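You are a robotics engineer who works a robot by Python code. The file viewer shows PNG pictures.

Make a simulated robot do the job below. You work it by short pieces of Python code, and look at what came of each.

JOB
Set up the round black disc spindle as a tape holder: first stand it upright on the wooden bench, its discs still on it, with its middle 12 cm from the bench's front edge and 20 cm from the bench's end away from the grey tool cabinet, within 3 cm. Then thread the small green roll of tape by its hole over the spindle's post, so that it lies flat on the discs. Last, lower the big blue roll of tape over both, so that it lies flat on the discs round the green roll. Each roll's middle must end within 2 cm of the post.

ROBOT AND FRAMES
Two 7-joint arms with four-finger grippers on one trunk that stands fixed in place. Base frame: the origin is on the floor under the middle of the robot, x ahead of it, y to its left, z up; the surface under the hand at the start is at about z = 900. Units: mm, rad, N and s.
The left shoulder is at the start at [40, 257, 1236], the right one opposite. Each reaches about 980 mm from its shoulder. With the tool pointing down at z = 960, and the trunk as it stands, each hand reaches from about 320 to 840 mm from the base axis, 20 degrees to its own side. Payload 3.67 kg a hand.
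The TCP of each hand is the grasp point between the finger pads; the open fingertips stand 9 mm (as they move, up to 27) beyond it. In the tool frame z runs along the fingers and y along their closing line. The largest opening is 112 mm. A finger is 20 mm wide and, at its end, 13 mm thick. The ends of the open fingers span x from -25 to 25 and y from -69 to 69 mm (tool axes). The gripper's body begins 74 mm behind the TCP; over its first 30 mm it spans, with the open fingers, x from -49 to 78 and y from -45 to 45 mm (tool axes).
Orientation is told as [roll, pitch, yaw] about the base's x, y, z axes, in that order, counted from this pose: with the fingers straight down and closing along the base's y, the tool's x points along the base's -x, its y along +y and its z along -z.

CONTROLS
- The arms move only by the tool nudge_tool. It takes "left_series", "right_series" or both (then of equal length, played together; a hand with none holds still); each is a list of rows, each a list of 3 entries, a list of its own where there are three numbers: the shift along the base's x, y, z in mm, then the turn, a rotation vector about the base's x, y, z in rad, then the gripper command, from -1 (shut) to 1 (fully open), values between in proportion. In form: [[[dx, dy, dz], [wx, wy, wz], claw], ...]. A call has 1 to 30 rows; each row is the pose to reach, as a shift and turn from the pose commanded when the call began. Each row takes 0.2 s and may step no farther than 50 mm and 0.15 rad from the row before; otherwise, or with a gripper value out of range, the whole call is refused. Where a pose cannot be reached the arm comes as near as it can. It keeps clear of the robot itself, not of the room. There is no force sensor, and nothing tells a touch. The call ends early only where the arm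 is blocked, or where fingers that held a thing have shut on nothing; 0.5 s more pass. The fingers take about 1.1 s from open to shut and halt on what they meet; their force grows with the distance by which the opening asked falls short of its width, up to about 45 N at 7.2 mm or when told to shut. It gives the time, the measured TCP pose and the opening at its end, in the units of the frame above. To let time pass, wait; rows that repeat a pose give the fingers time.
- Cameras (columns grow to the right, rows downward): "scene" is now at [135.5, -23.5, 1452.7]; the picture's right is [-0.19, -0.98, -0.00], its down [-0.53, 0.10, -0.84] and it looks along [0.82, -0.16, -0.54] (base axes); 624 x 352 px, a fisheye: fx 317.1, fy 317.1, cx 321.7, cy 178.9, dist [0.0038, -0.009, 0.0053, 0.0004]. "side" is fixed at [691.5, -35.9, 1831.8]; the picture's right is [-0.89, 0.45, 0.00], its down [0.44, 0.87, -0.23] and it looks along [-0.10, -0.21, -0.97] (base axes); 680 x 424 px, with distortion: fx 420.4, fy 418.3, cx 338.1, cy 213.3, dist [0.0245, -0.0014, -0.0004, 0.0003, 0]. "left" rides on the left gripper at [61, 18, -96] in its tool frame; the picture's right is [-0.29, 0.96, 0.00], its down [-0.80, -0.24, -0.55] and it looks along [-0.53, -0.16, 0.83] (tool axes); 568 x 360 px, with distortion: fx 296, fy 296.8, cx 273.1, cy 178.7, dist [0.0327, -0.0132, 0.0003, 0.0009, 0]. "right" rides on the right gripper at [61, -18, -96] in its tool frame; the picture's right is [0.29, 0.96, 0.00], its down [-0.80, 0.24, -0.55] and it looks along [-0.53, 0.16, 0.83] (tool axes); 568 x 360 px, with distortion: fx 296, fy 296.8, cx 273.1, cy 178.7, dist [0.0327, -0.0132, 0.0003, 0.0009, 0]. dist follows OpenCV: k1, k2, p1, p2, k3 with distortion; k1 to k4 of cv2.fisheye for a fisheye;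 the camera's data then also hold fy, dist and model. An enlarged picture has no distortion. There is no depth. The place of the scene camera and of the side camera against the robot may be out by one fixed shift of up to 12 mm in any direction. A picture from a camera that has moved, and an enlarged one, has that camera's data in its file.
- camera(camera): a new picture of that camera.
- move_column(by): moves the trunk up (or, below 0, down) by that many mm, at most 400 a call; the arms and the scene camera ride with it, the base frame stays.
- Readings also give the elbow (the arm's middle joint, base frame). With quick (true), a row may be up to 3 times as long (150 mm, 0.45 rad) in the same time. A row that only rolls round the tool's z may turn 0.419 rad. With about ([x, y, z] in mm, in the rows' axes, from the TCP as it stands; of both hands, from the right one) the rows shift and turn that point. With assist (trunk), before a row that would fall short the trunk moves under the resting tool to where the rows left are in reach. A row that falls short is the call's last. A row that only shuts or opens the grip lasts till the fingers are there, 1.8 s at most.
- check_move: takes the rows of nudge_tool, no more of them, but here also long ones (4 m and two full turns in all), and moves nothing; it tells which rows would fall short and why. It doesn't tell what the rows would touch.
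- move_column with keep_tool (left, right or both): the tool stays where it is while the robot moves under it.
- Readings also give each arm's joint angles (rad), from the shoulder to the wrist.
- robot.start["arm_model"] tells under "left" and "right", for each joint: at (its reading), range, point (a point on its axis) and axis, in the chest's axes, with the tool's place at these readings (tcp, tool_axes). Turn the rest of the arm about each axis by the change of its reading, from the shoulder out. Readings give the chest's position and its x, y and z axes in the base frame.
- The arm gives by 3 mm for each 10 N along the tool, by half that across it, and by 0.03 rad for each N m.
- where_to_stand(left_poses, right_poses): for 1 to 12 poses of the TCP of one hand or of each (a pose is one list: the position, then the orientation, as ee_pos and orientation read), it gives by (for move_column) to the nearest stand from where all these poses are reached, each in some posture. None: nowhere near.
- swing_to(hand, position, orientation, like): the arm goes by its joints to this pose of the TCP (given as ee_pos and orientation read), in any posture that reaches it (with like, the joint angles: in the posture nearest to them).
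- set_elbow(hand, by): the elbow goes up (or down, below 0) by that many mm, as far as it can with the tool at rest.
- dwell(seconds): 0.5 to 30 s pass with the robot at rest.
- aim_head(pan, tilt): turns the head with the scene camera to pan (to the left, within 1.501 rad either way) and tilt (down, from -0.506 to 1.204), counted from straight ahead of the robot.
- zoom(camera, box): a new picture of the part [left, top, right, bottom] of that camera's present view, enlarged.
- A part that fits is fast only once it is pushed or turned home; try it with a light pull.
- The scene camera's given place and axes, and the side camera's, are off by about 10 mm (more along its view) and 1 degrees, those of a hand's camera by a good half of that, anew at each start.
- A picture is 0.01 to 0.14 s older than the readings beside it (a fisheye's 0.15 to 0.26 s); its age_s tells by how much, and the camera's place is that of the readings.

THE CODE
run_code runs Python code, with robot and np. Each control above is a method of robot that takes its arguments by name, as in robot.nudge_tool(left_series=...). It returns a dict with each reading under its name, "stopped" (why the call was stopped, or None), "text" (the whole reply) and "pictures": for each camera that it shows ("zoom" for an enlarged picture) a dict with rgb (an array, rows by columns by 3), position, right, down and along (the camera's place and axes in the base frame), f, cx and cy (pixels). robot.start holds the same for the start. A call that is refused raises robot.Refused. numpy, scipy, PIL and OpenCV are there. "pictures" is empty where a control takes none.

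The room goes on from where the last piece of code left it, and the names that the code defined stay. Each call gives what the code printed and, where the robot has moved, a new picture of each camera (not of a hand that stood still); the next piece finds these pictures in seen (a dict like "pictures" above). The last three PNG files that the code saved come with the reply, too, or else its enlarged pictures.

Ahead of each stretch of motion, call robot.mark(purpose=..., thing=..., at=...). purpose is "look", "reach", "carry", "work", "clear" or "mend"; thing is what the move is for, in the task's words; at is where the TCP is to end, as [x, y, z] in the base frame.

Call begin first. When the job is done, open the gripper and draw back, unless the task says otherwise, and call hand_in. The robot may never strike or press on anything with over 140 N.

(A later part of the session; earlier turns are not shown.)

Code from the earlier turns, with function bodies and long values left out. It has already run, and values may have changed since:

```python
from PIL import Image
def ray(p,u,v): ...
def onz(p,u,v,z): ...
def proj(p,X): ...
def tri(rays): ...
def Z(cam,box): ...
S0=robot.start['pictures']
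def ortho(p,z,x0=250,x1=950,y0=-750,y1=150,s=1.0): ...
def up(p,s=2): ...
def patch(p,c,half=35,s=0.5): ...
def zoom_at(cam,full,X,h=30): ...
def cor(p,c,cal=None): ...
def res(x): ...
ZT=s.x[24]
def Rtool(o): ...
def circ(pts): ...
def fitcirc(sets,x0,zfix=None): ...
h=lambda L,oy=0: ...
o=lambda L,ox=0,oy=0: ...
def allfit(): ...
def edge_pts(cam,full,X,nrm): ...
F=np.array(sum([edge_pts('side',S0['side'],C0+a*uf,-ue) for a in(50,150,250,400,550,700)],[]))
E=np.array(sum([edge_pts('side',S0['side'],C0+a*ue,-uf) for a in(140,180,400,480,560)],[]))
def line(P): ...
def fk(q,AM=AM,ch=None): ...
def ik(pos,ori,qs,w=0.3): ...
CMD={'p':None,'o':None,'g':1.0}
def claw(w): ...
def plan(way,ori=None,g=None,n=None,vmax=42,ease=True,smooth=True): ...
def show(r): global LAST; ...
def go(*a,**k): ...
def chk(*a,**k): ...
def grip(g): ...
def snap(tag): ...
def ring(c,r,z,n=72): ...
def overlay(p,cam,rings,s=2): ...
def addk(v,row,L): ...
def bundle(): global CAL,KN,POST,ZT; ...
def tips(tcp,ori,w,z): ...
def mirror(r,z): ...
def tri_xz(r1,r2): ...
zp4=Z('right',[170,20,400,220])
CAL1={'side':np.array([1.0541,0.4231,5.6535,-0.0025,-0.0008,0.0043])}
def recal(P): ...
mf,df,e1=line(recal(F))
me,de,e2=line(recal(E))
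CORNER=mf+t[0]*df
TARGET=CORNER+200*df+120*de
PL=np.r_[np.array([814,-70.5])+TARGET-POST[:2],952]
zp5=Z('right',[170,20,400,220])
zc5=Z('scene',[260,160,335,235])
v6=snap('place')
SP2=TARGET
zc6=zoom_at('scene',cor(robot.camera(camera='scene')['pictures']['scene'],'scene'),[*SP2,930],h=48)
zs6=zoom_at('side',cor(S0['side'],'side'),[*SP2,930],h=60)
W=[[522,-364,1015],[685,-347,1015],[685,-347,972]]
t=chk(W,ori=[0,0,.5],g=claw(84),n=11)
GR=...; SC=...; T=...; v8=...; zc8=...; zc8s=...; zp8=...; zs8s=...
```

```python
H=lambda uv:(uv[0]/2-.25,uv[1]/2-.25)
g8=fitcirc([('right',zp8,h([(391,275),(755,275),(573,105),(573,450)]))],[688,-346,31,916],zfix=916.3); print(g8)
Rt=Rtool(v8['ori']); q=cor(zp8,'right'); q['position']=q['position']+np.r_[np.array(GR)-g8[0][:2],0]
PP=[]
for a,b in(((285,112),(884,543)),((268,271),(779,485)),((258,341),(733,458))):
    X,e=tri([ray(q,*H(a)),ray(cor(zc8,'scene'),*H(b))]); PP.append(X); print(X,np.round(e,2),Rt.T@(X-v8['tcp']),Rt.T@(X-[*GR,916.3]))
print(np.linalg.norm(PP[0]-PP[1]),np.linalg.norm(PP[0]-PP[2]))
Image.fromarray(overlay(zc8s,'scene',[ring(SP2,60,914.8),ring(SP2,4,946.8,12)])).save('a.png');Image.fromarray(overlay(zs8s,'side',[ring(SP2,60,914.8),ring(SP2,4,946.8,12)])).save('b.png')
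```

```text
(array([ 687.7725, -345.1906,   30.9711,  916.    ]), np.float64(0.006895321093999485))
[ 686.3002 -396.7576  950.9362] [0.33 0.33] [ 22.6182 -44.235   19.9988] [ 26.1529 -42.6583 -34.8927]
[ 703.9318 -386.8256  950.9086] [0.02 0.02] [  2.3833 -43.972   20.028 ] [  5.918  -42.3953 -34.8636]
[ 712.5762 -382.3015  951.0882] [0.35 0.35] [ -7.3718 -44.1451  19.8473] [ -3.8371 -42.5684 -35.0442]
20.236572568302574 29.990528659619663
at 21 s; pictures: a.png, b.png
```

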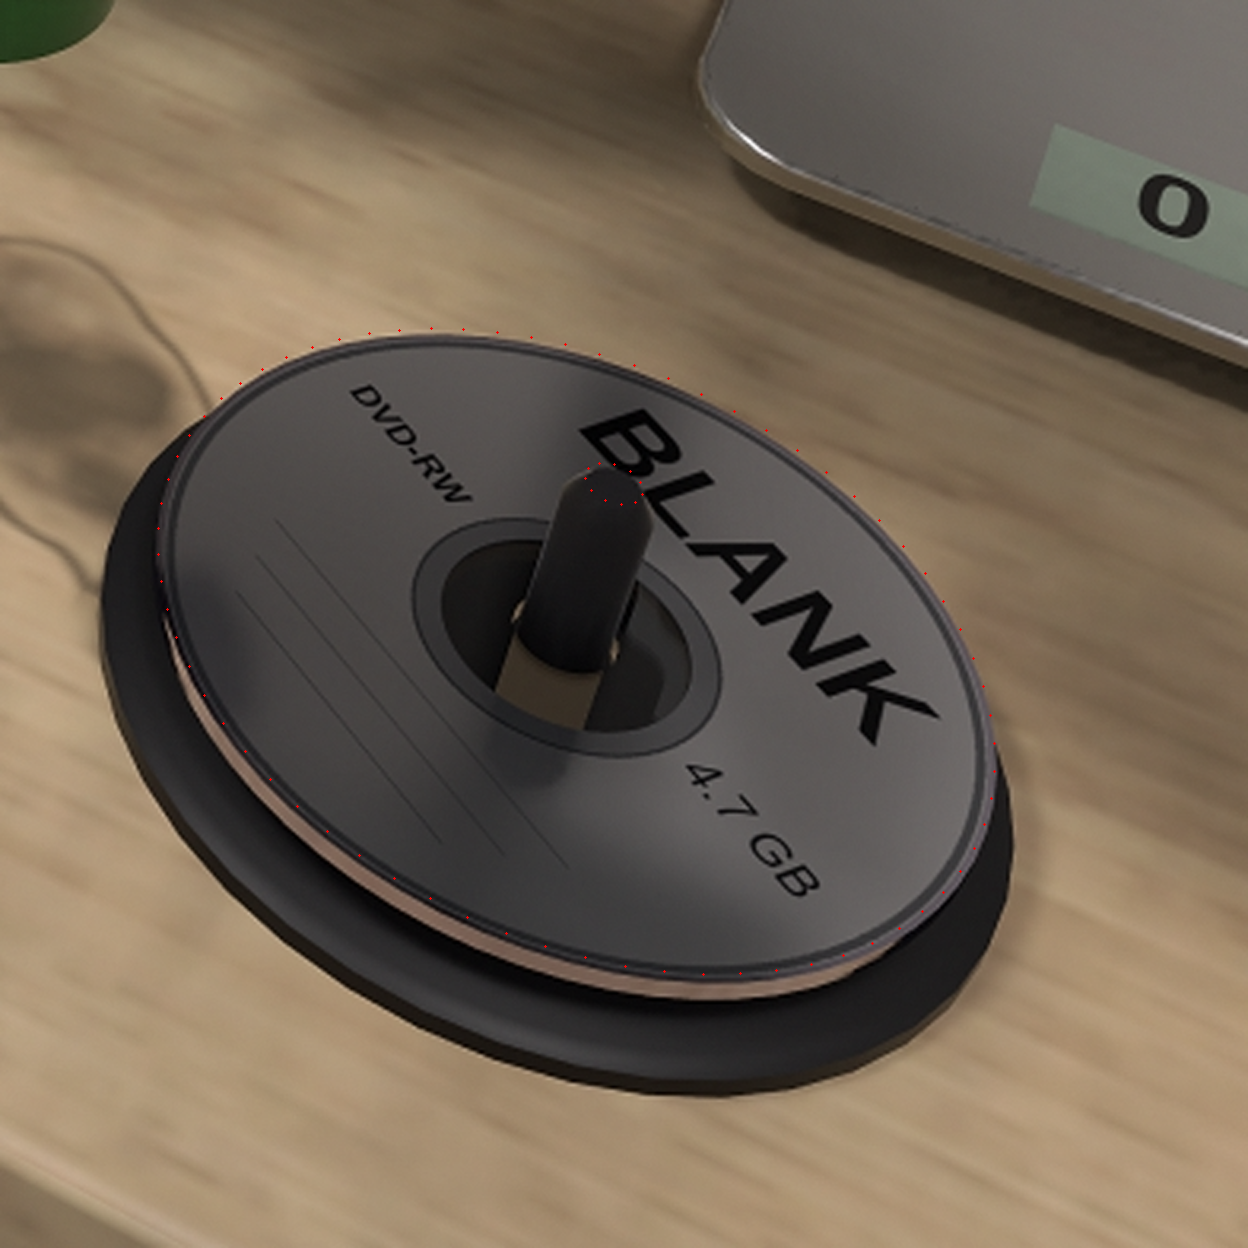

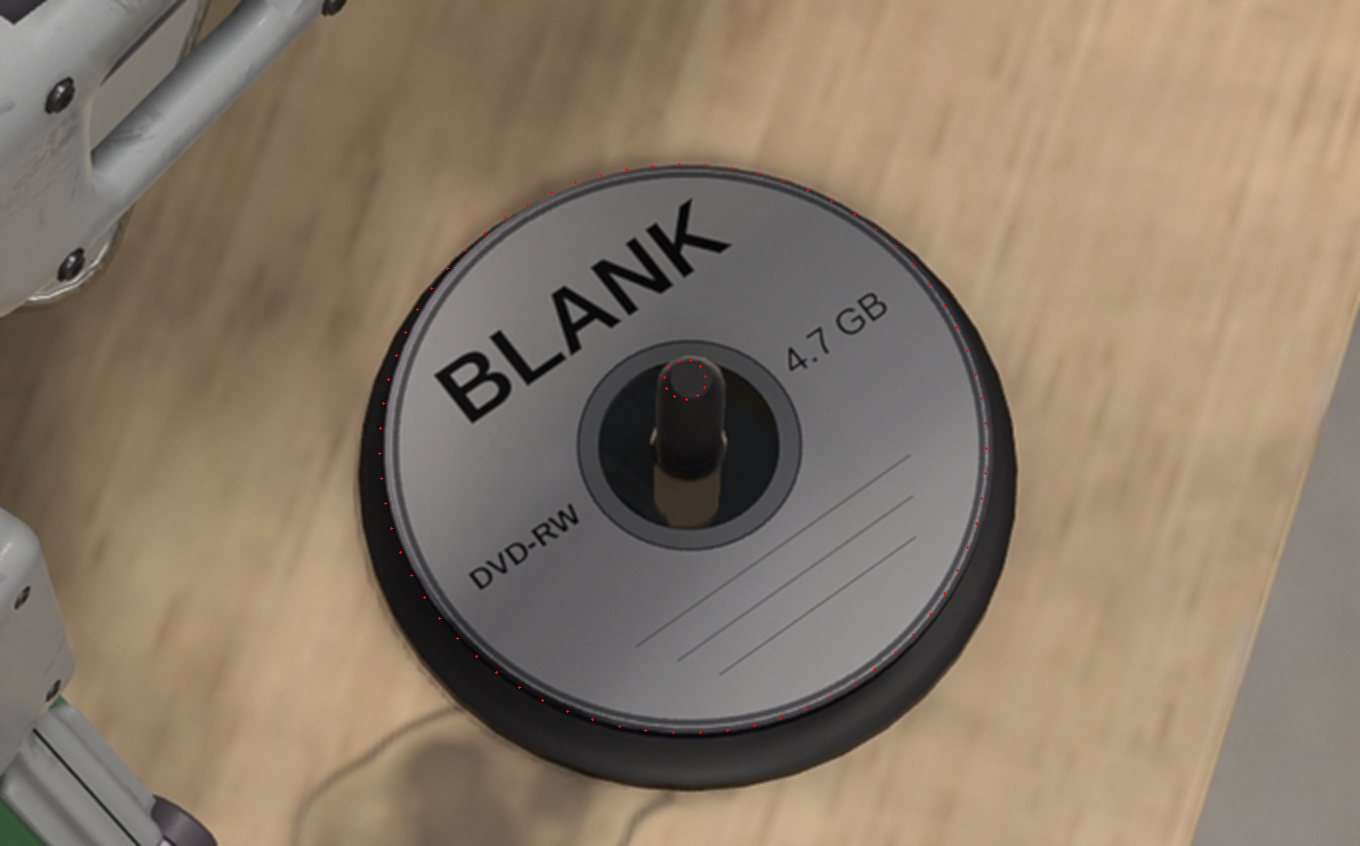

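```python
robot.mark(purpose='reach',thing='small green roll of tape',at=[686,-346.5,927.5])
go([[686,-346.5,927.5]],n=4)
grip(claw(54))
v9=snap('green'); zp9=Z('right',[120,20,450,240])
zc9=zoom_at('scene',cor(SC,'scene'),[688,-347,925],h=28)
Image.fromarray(overlay(zp9,'right',[ring(GR,31,916.3),ring(GR,17.4,916.3)])).save('a.png')
Image.fromarray(overlay(zc9,'scene',[ring(GR,31,916.3)])).save('b.png')
```

```text
{'stopped': None, 'time_s': 22.0, 'right_ee_pos': [685.6, -346.8, 928.1], 'right_orientation': [0.006, 0.0, 0.5], 'right_opening': 85.3, 'right_joint angles': [1.194, 0.756, -1.159, 1.225, 1.267, -1.609, -0.094], 'chest position': [6.4, -1.6, 1235.6]}
{'stopped': None, 'time_s': 23.2, 'right_ee_pos': [686.0, -346.9, 928.1], 'right_orientation': [0.004, 0.003, 0.501], 'right_opening': 59.9, 'right_joint angles': [1.196, 0.754, -1.159, 1.223, 1.265, -1.611, -0.094], 'chest position': [6.4, -1.6, 1235.6]}
at 23 s; pictures: scene, right, side, a.png, b.png
```

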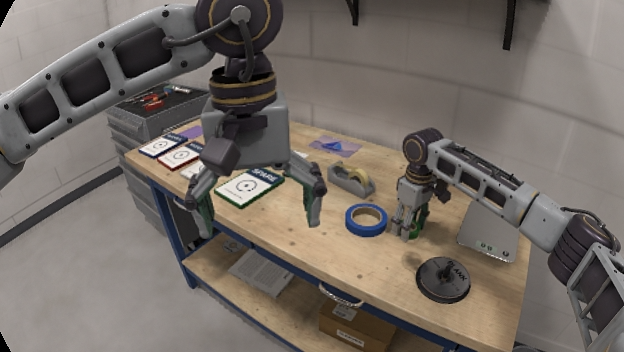

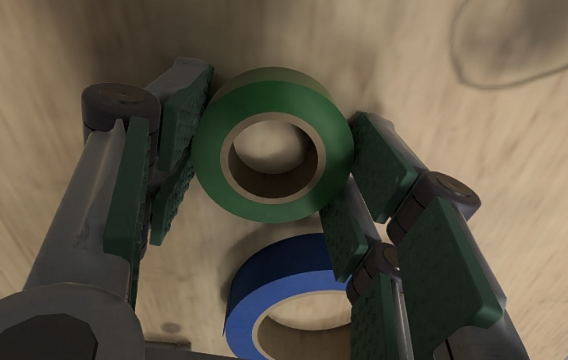

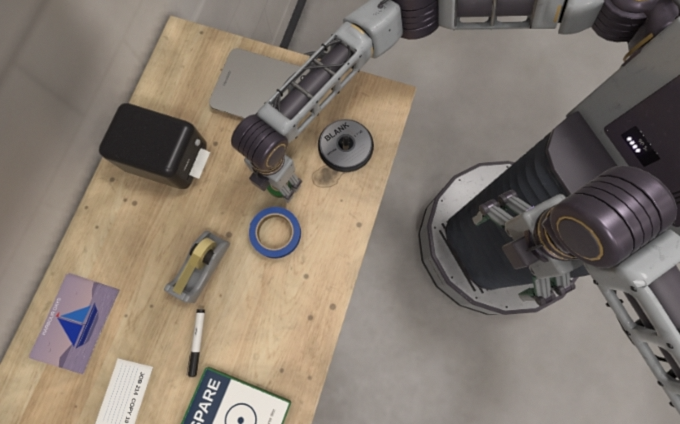

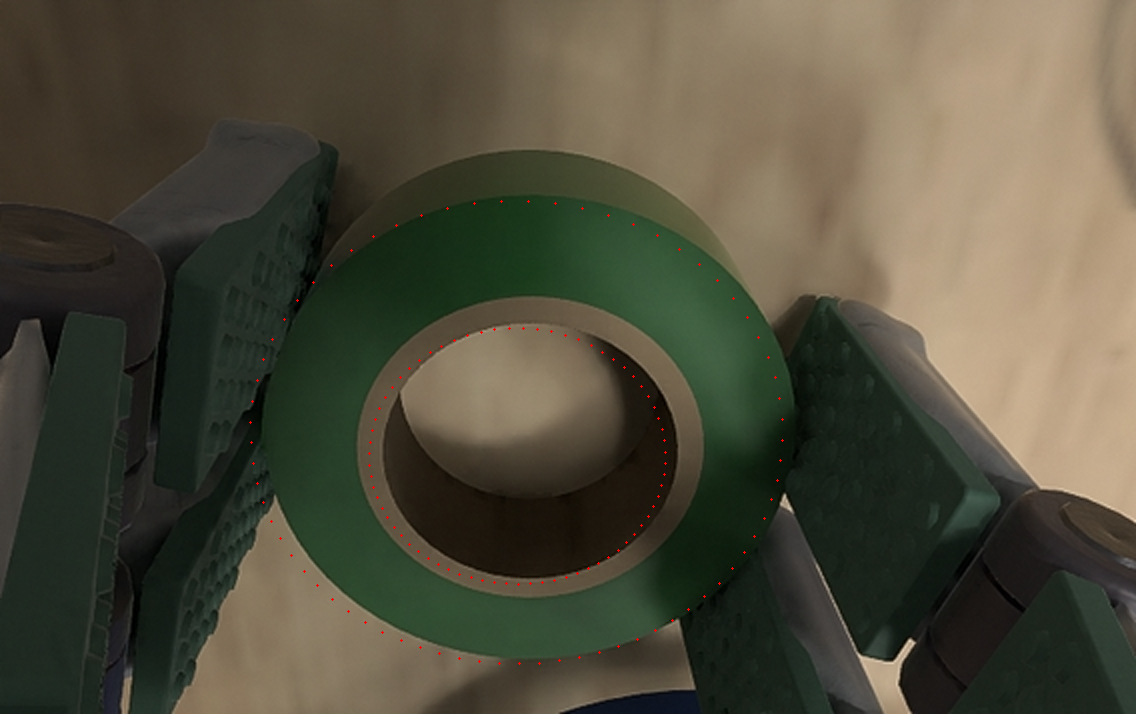

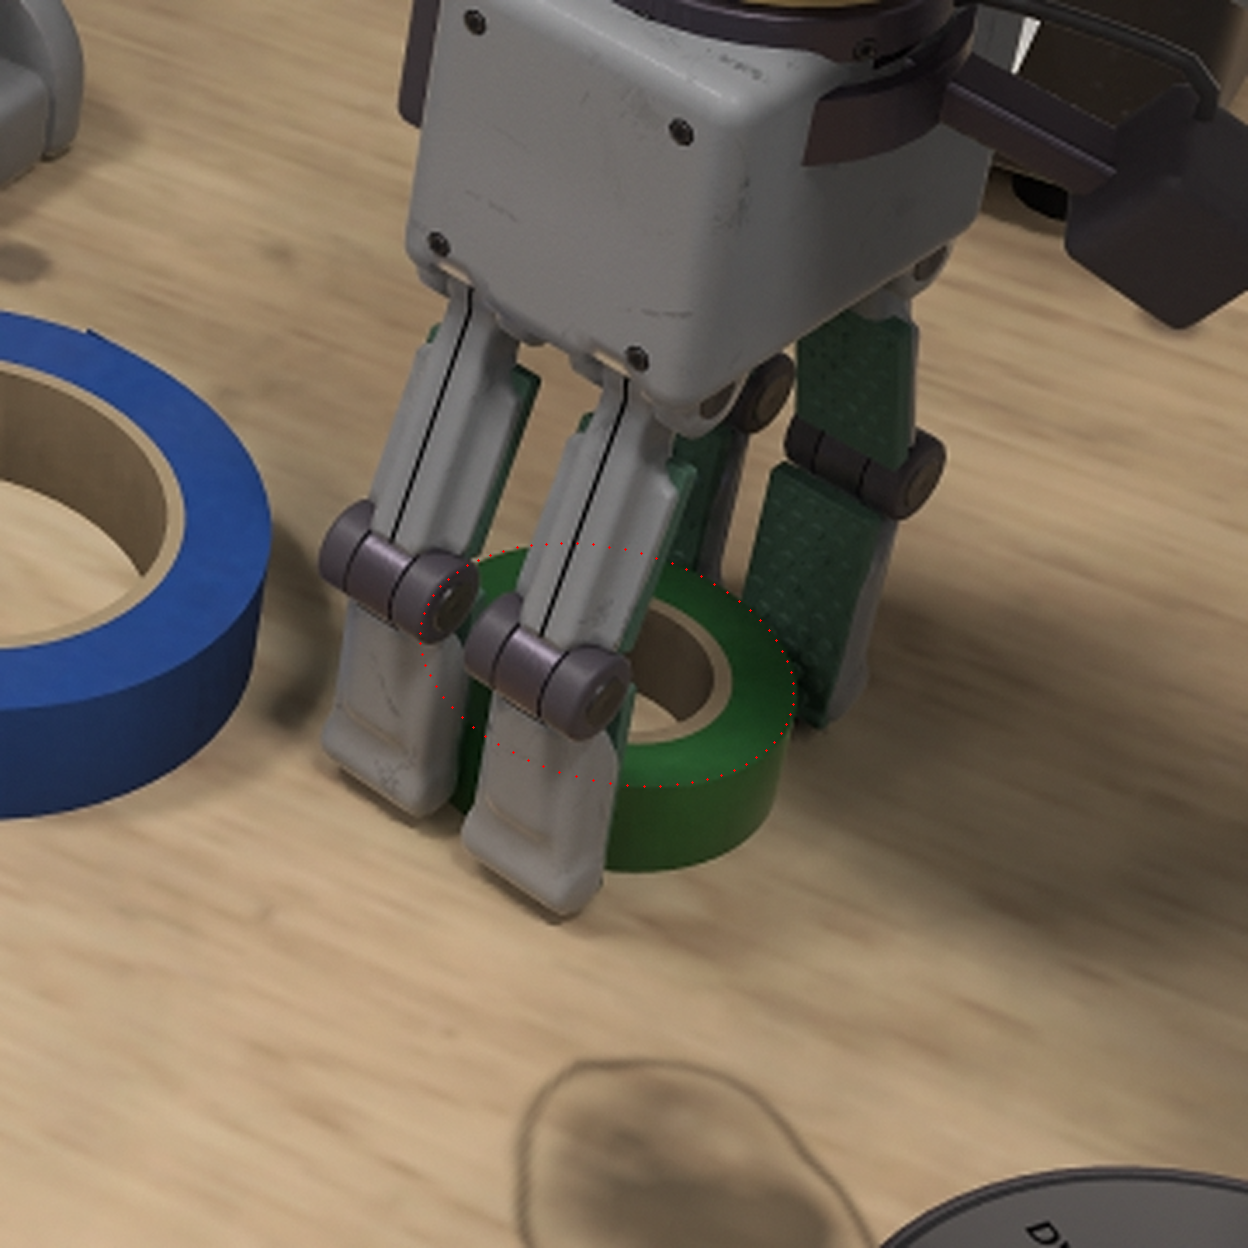

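```python
robot.mark(purpose='carry',thing='small green roll of tape',at=[508,-364.5,945])
W=[[686,-346.5,1012],[508,-364.5,1012],[508,-364.5,987]]
t=chk(W,n=10); print(t)
if 'every row' in t:
    go(W,n=10)
    v10=snap('green over'); zp10=Z('right',[120,20,450,240])
    zc10=zoom_at('scene',cor(SC,'scene'),[*SP2,945],h=38); zs10=zoom_at('side',cor(S0['side'],'side'),[*SP2,945],h=36)
    SP2=np.array([510.5,-364.5]); zt=916.3+v10['tcp'][2]-928.1
    RR=[ring(SP2,31,zt),ring(SP2,17.4,zt),ring(SP2,60,914.8),ring(SP2,4,946.8,12)]
    Image.fromarray(overlay(zp10,'right',RR)).save('a.png')
    Image.fromarray(overlay(zc10,'scene',RR)).save('b.png');Image.fromarray(overlay(zs10,'side',RR)).save('c.png')
```

```text
every row is in reach
{'stopped': None, 'time_s': 25.8, 'right_ee_pos': [508.4, -364.8, 986.7], 'right_orientation': [0.003, 0.003, 0.501], 'right_opening': 59.9, 'right_joint angles': [1.065, 1.25, -1.058, 1.953, 1.436, -1.653, 0.157], 'chest position': [5.3, -3.0, 1235.5]}
at 26 s; pictures: scene, right, side, a.png, b.png, c.png
```

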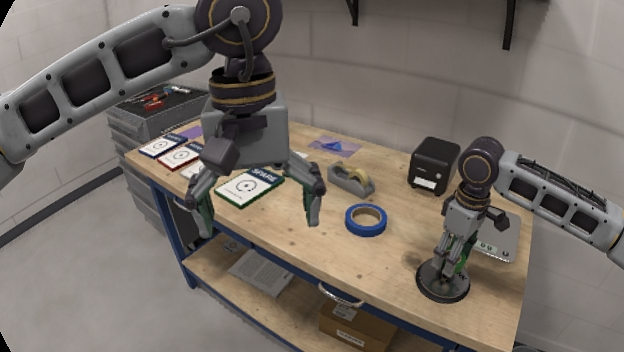

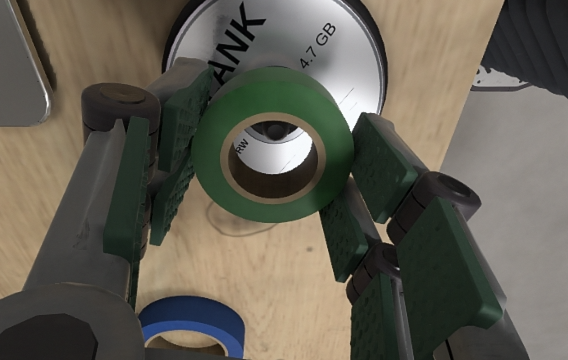

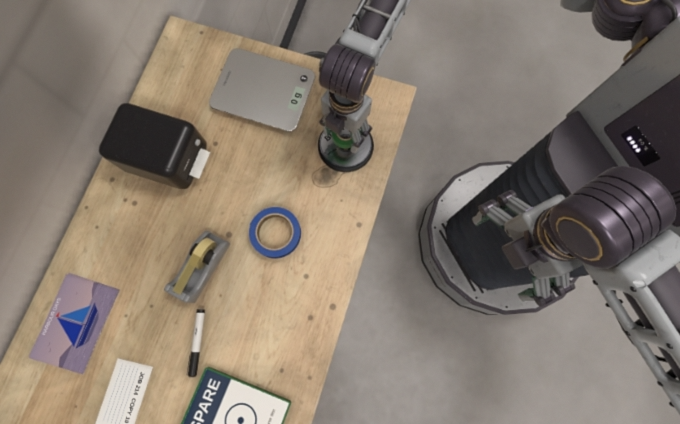

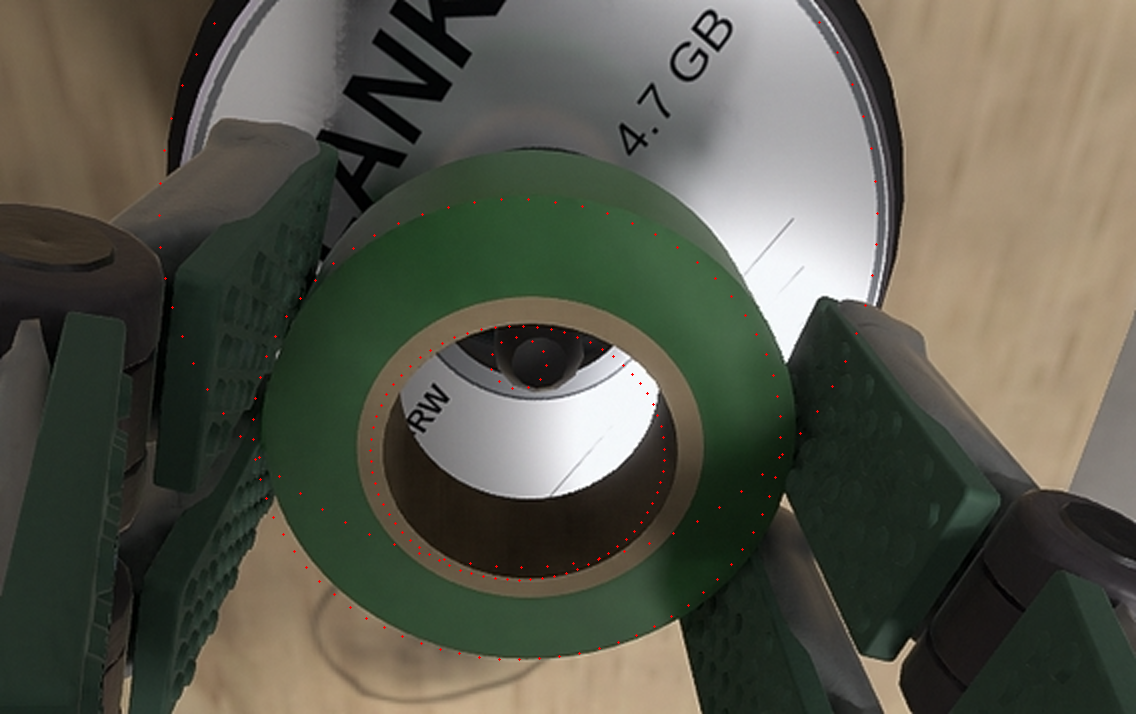

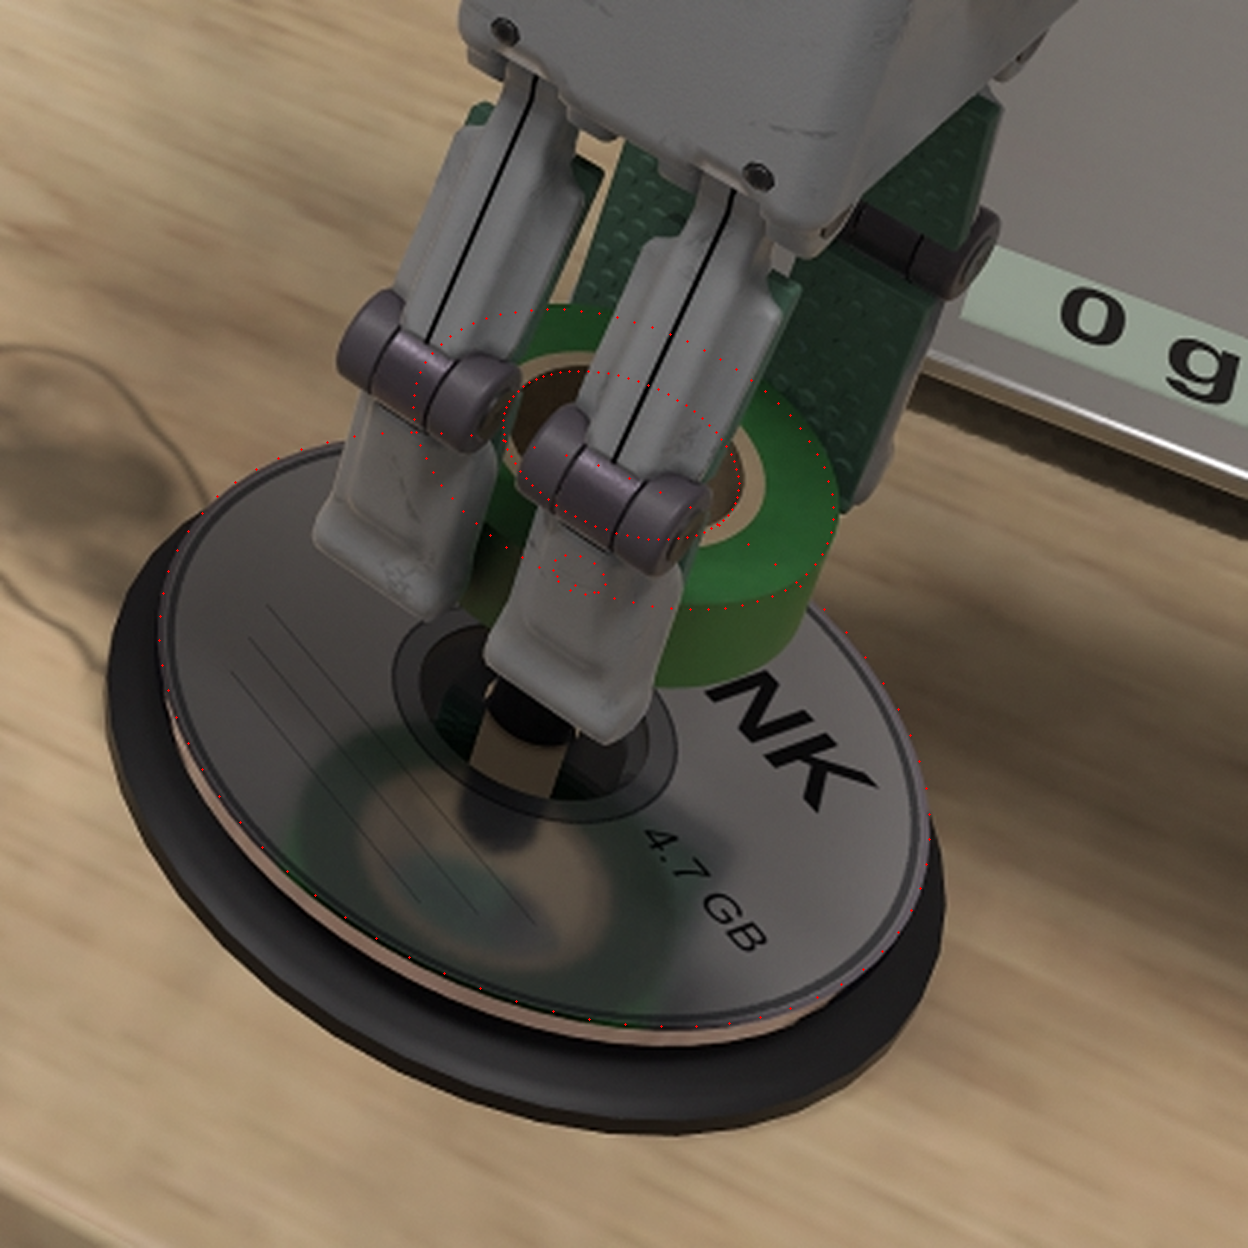

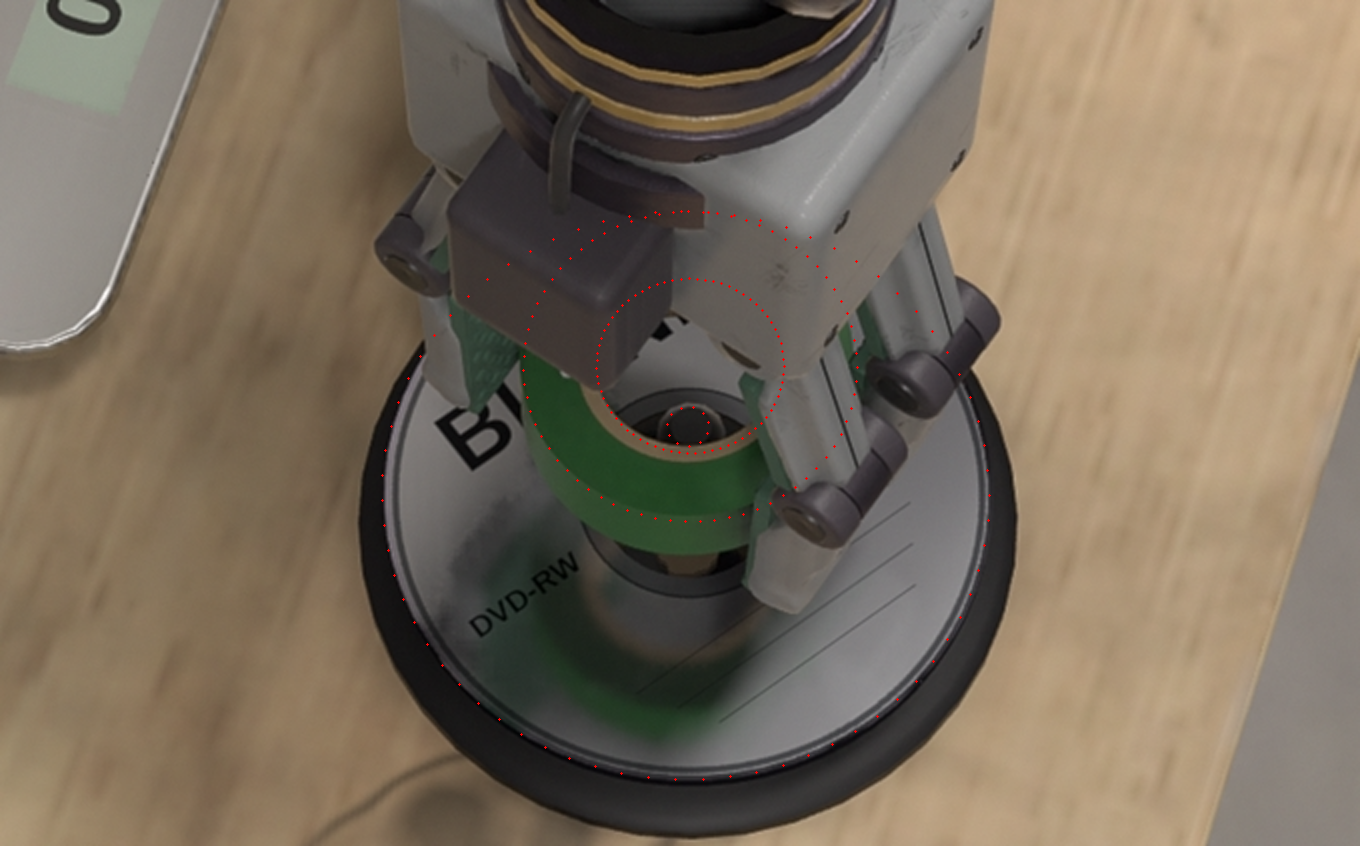

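```python
go([[507.5,-364.2,944.8]],n=5)
v11=snap('green down'); zp11=Z('right',[120,20,450,240])
zc11=zoom_at('scene',cor(SC,'scene'),[*SP2,930],h=38)
RR=[ring(SP2,31,933.9),ring(SP2,31,914.8),ring(SP2,60,914.8),ring(SP2,4,946.8,12)]
Image.fromarray(overlay(zp11,'right',RR)).save('a.png')
Image.fromarray(overlay(zc11,'scene',RR)).save('b.png')
```

```text
{'stopped': None, 'time_s': 27.3, 'right_ee_pos': [507.1, -364.7, 943.6], 'right_orientation': [0.003, 0.003, 0.501], 'right_opening': 59.9, 'right_joint angles': [1.002, 1.244, -1.087, 1.943, 1.384, -1.576, 0.154], 'chest position': [5.2, -3.0, 1235.5]}
at 27 s; pictures: scene, right, side, a.png, b.png
```

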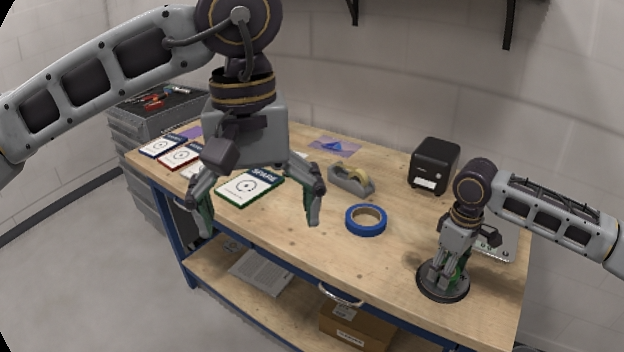

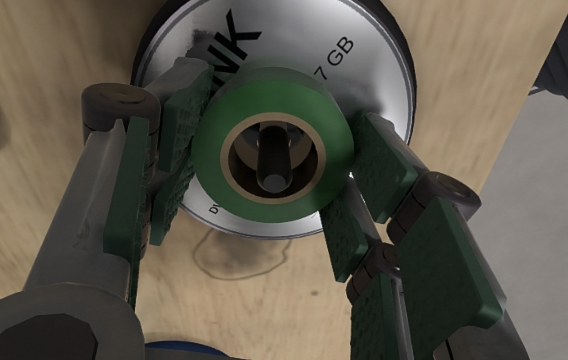

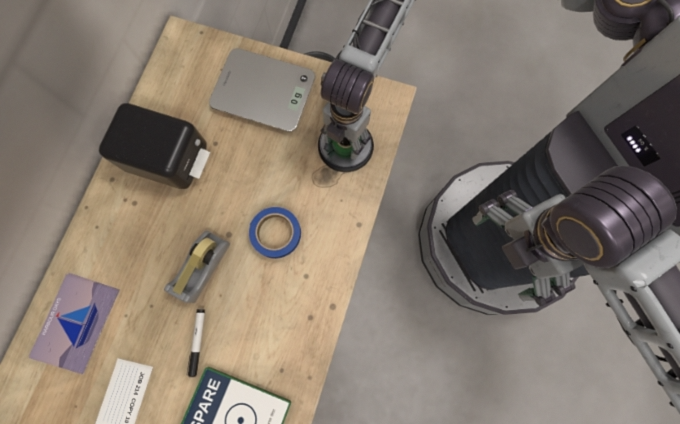

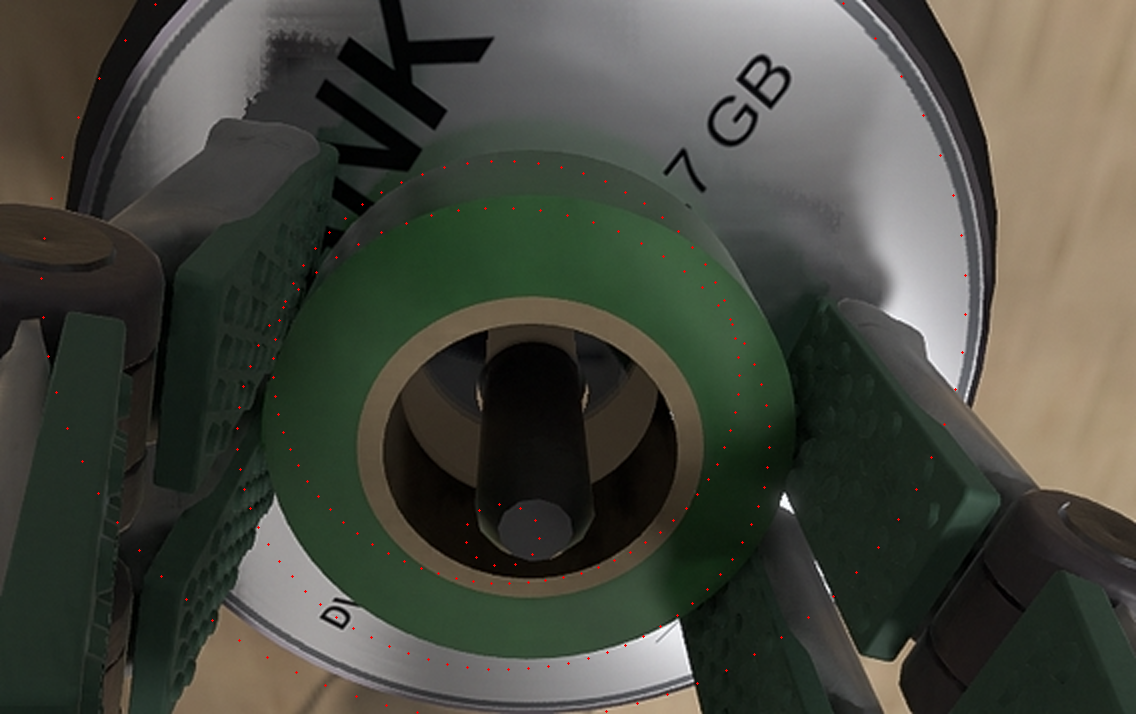

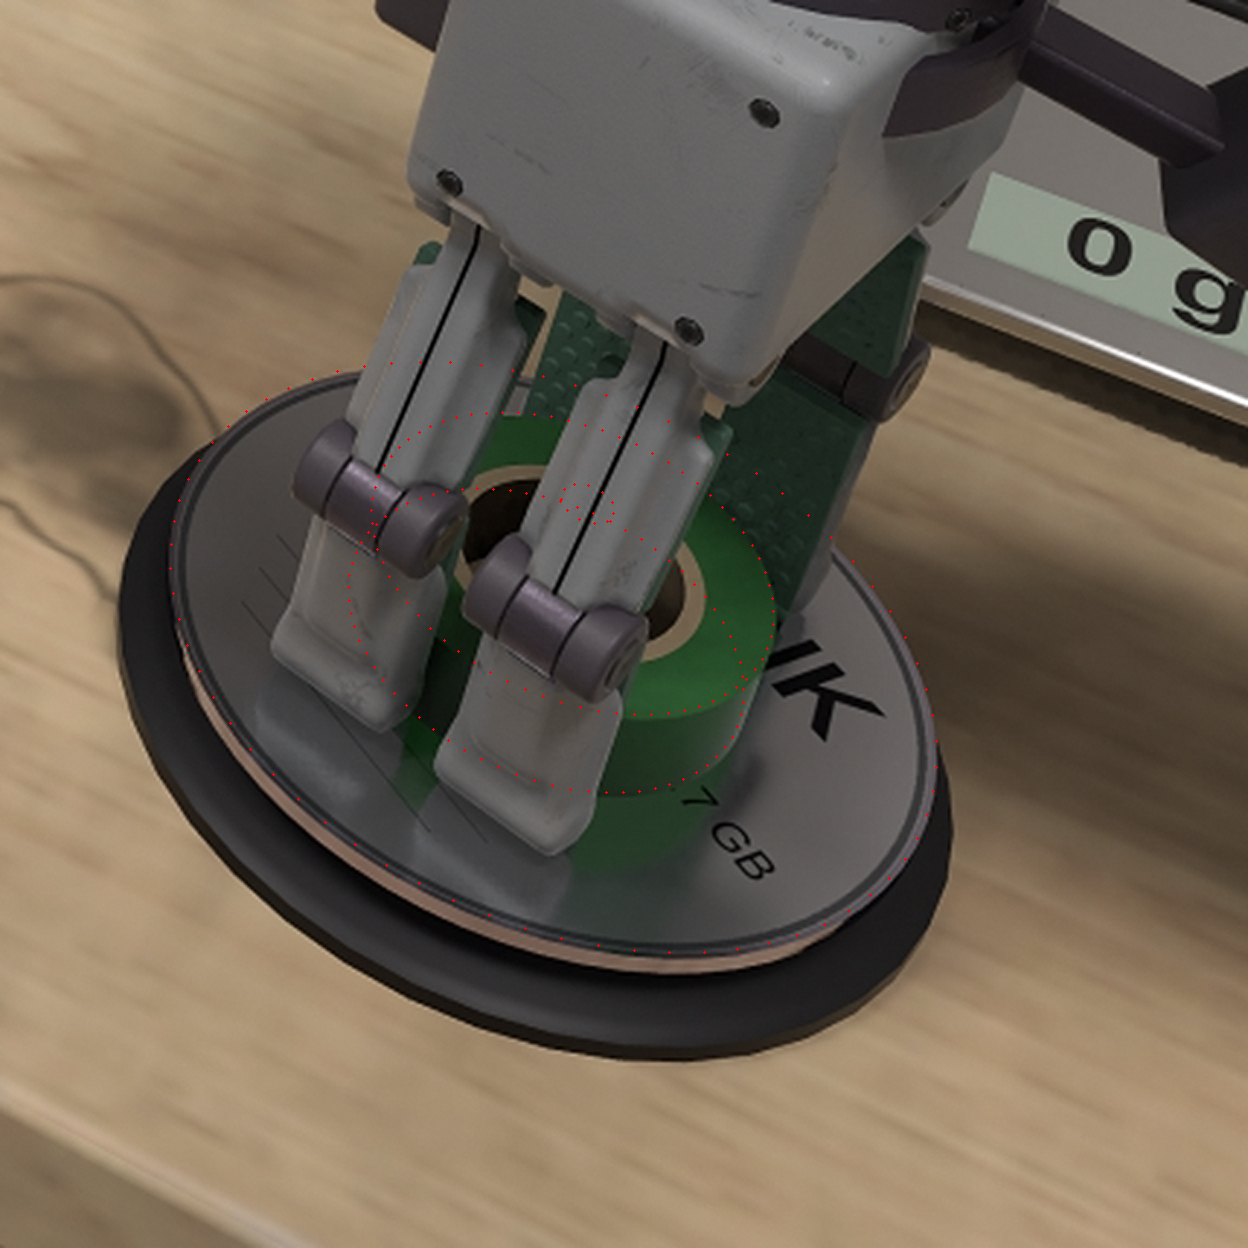

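```python
robot.mark(purpose='clear',thing='small green roll of tape',at=[507.5,-364,945])
grip(claw(80))
robot.mark(purpose='reach',thing='big blue roll of tape',at=[763,-285,944])
BL=np.array([745.7,-247.6])
rows,p,o_,g=plan([[507.5,-364,1015],[763.2,-284.7,1015],[763.2,-284.7,968]],g=claw(42),n=13)
for i,r_ in enumerate(rows): r_[2]=claw(np.interp(i,[3,8],[80,42]))
t=robot.check_move(right_series=rows)['text']; print(t)
if 'every row' in t:
    r=robot.nudge_tool(right_series=rows); show(r); CMD.update(p=p,o=o_,g=g)
    v12=snap('preblue'); zp12=Z('right',[170,30,500,260])
    zc12=zoom_at('scene',cor(SC,'scene'),[755,-265,930],h=30); zs12=zoom_at('side',cor(S0['side'],'side'),[*BL,925],h=36)
    zl12=zoom_at('left',cor(S0['left'],'left'),[755,-265,930],h=35)
    T=tips(v12['tcp']+[2.8,0,0],v12['ori'],LAST['right_opening'],28)
    RR=[ring(BL,56,922.2),ring(BL,38,922.2),T]
    Image.fromarray(overlay(zp12,'right',RR)).save('a.png')
    Image.fromarray(overlay(zc12,'scene',RR)).save('b.png');Image.fromarray(overlay(zl12,'left',RR)).save('c.png')
```

```text
{'stopped': None, 'time_s': 27.8, 'right_ee_pos': [507.4, -364.5, 943.8], 'right_orientation': [0.004, 0.003, 0.501], 'right_opening': 80.3, 'right_joint angles': [1.004, 1.243, -1.087, 1.941, 1.384, -1.576, 0.154], 'chest position': [5.2, -3.0, 1235.5]}
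every row is in reach
{'stopped': None, 'time_s': 31.6, 'right_ee_pos': [762.8, -284.2, 969.3], 'right_orientation': [0.006, 0.003, 0.5], 'right_opening': 41.5, 'right_joint angles': [1.346, 0.424, -1.147, 0.787, 1.194, -1.649, -0.195], 'chest position': [6.2, -1.1, 1234.4]}
at 32 s; pictures: scene, right, side, a.png, b.png, c.png
```

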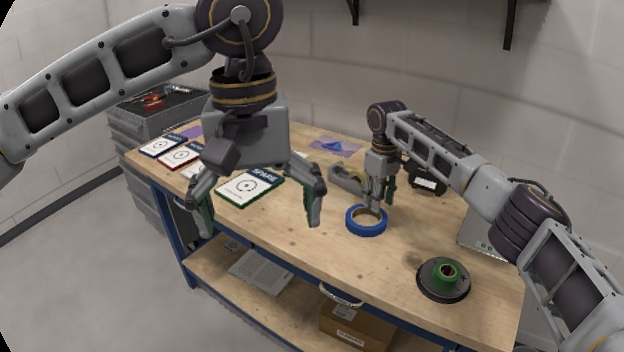

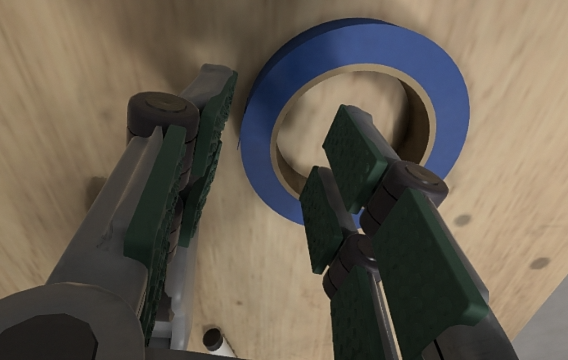

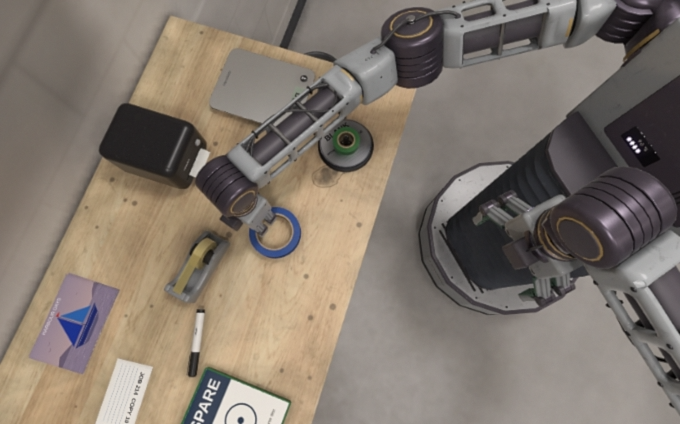

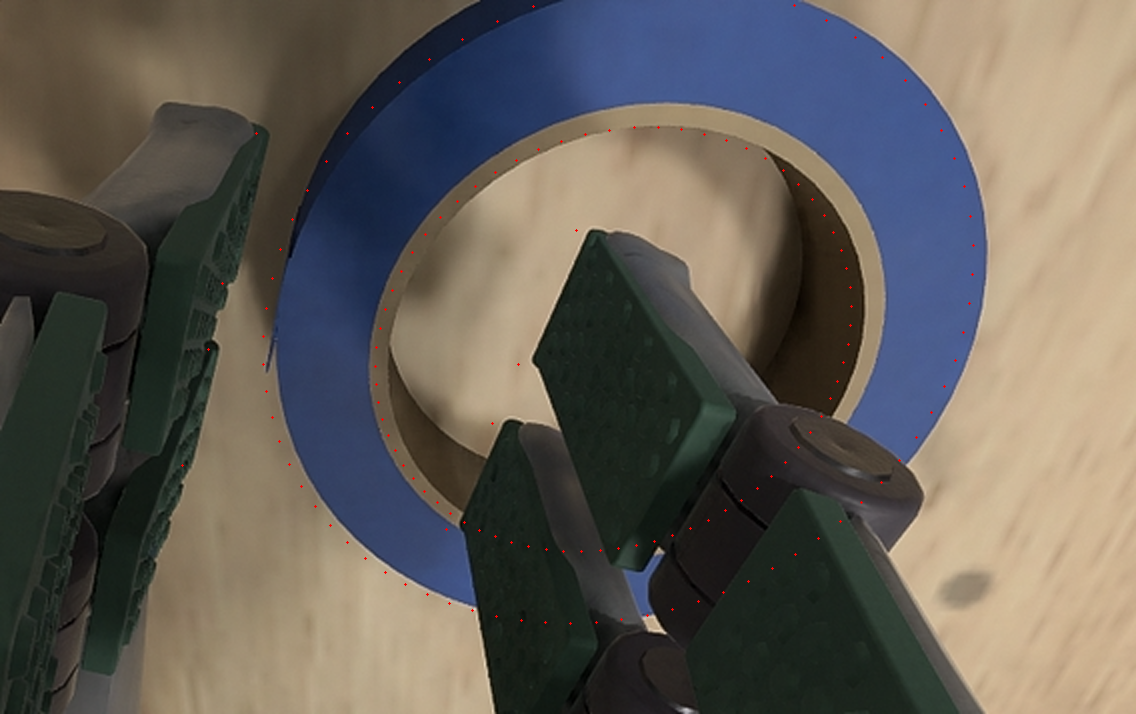

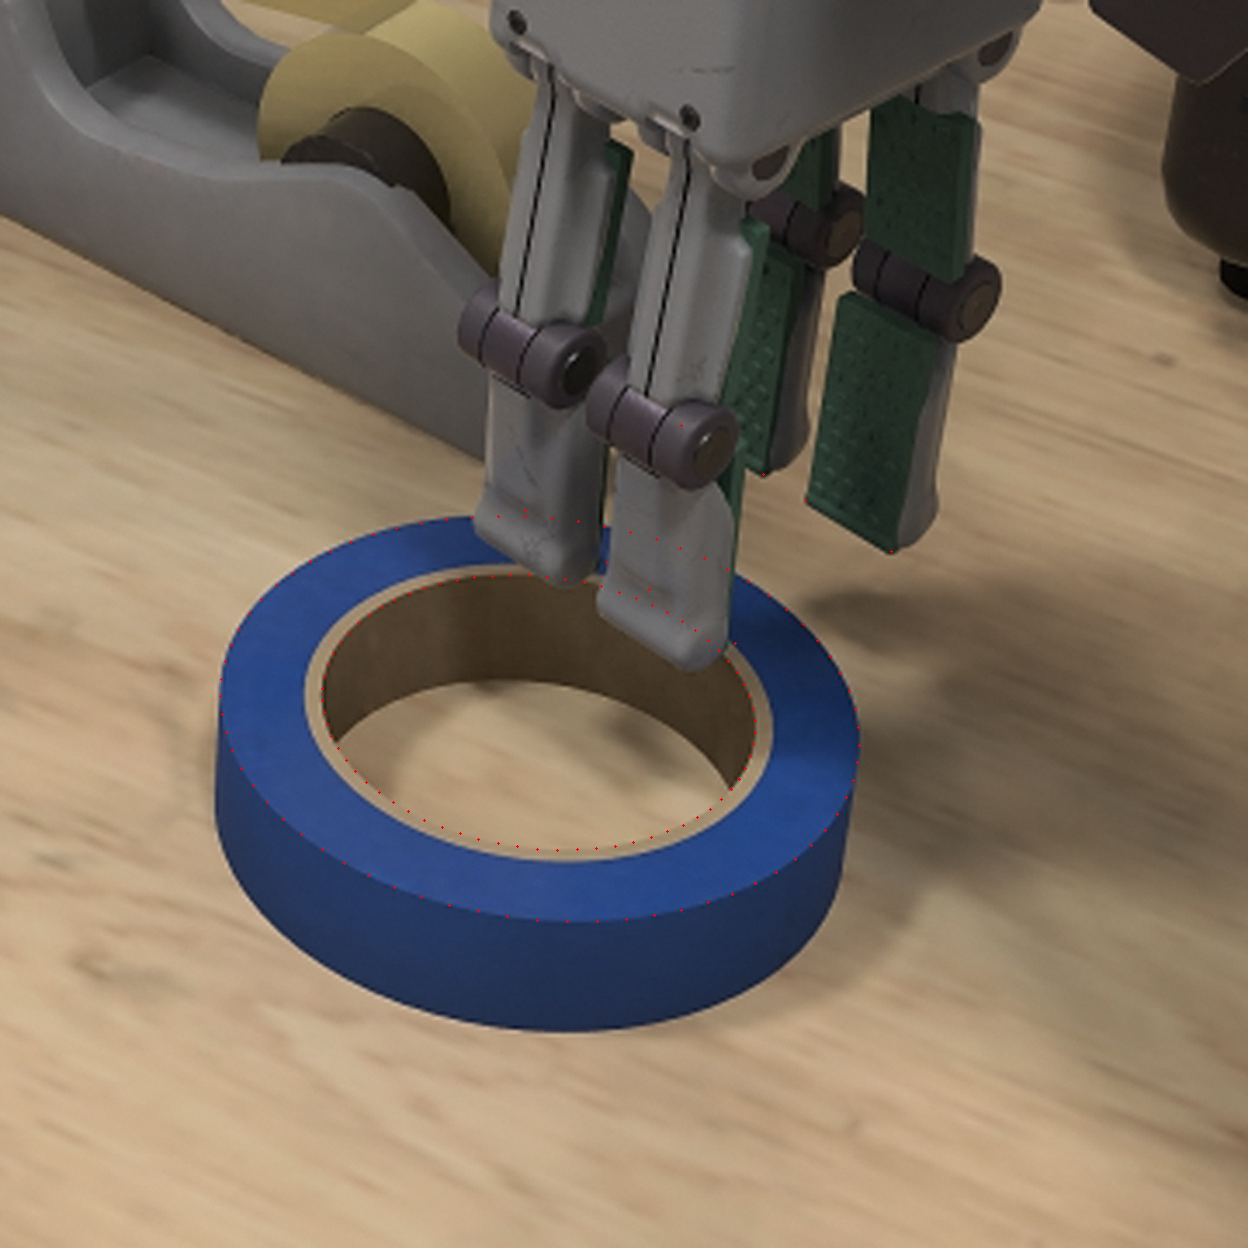

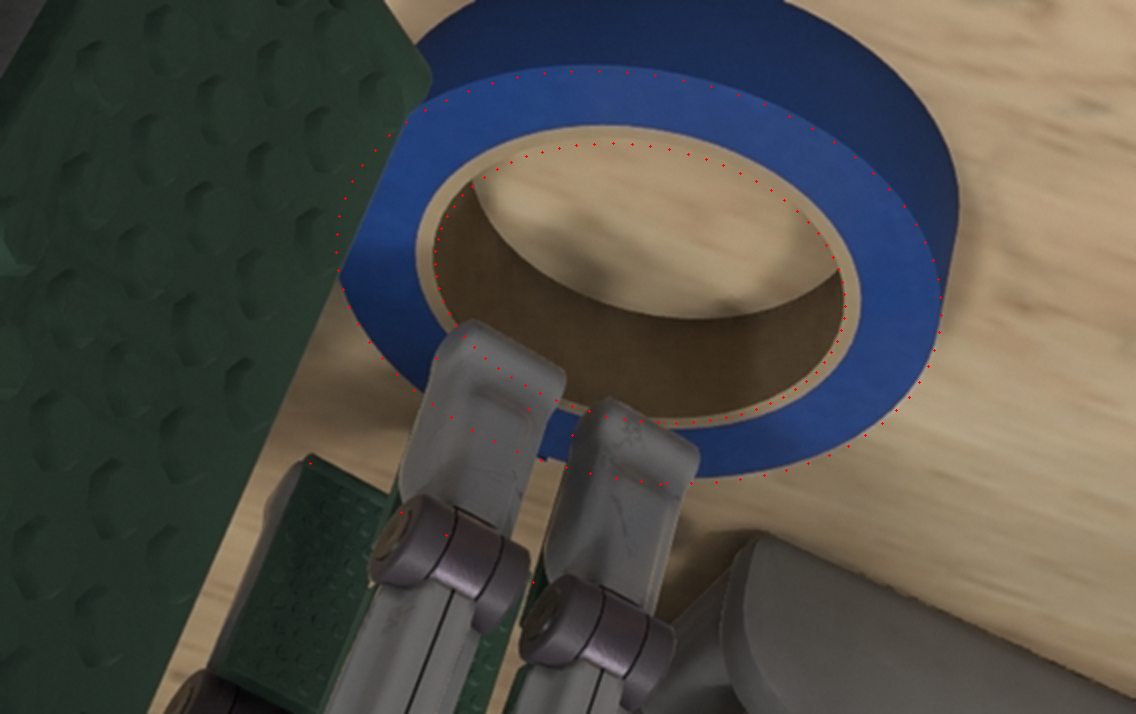

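```python
b12=fitcirc([('right',zp12,h([(276,360),(987,250),(400,574),(905,466),(850,28),(430,70)]))],[745,-247,56,922],zfix=922.2); print(b12)
Rt=Rtool([0,0,.5]); q=cor(zp12,'right'); q['position']=q['position']+np.r_[BL-b12[0][:2],0]
for a,b in(((269,131),(892,554)),((237,283),(803,503)),((219,346),(762,477))):
    X,e=tri([ray(q,*H(a)),ray(cor(zc12,'scene'),*H(b))]); print(X,np.round(e,2),Rt.T@(X-v12['tcp']),Rt.T@(X-[*BL,922.2]))
for a in((590,229),(532,361),(506,419),(459,526)):
    print(Rt.T@(onz(q,*H(a),X[2])-[*BL,922.2]))
from scipy.optimize import brentq
def zof(p,cam,uv,c,r): return brentq(lambda z:np.linalg.norm(onz(cor(p,cam),*H(uv),z)[:2]-c)-r,880,935)
print('blue',zof(zc12,'scene',(565,1031),BL,56.05),zof(zc12,'scene',(575,921),BL,56.05))
print('green',zof(zc8,'scene',(588,936),GR,31),zof(zc8,'scene',(605,852),GR,31))
```

```text
(array([ 744.29  , -246.1338,   55.9088,  922.    ]), np.float64(0.22083468935610284))
[ 753.7881 -314.7175  940.3132] [0.04 0.04] [ 22.5396 -22.461   28.9868] [ 25.0799 -62.7787 -18.1132]
[ 771.4732 -304.6139  940.0745] [0.03 0.03] [  2.1755 -22.073   29.2255] [  4.7158 -62.3907 -17.8745]
[ 780.4498 -300.1837  939.9182] [0.09 0.09] [ -7.8261 -22.4888  29.3818] [ -5.2858 -62.8065 -17.7182]
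[ 24.8492 -20.4553 -17.7182]
[  5.0002 -20.4445 -17.7182]
[ -4.8852 -20.5111 -17.7182]
[-25.3187 -20.5034 -17.7182]
blue 897.4895614620842 922.2655952290906
green 897.5018916909822 916.3717272858956
at 32 s; pictures: none, as the robot has not moved
```

```python
robot.mark(purpose='reach',thing='big blue roll of tape',at=[763.4,-285.1,945])
go([[763.4,-285.1,945]],n=4)
v13=snap('blue down')
zc13=zoom_at('scene',cor(SC,'scene'),[755,-265,930],h=30); zp13=Z('right',[170,30,500,260])
def blue_in_hand(p,v,z0):
    q=cor(p,'right'); a=p['rgb'].astype(float); m=(a[...,2]>a[...,0]*1.25+5)&(a[...,2]>a[...,1]*1.15)
    return m
T=tips(v13['tcp']+[3.1,0,0],v13['ori'],LAST['right_opening'],29.1)
RR=[ring(BL,56,922.2),ring(BL,38,922.2),T]
Image.fromarray(overlay(zp13,'right',RR)).save('a.png'); Image.fromarray(overlay(zc13,'scene',RR)).save('b.png')
```

```text
{'stopped': None, 'time_s': 32.8, 'right_ee_pos': [763.4, -284.4, 943.9], 'right_orientation': [0.005, 0.001, 0.501], 'right_opening': 41.5, 'right_joint angles': [1.333, 0.422, -1.192, 0.766, 1.222, -1.6, -0.202], 'chest position': [6.3, -1.1, 1234.6]}
at 33 s; pictures: scene, right, side, a.png, b.png
```

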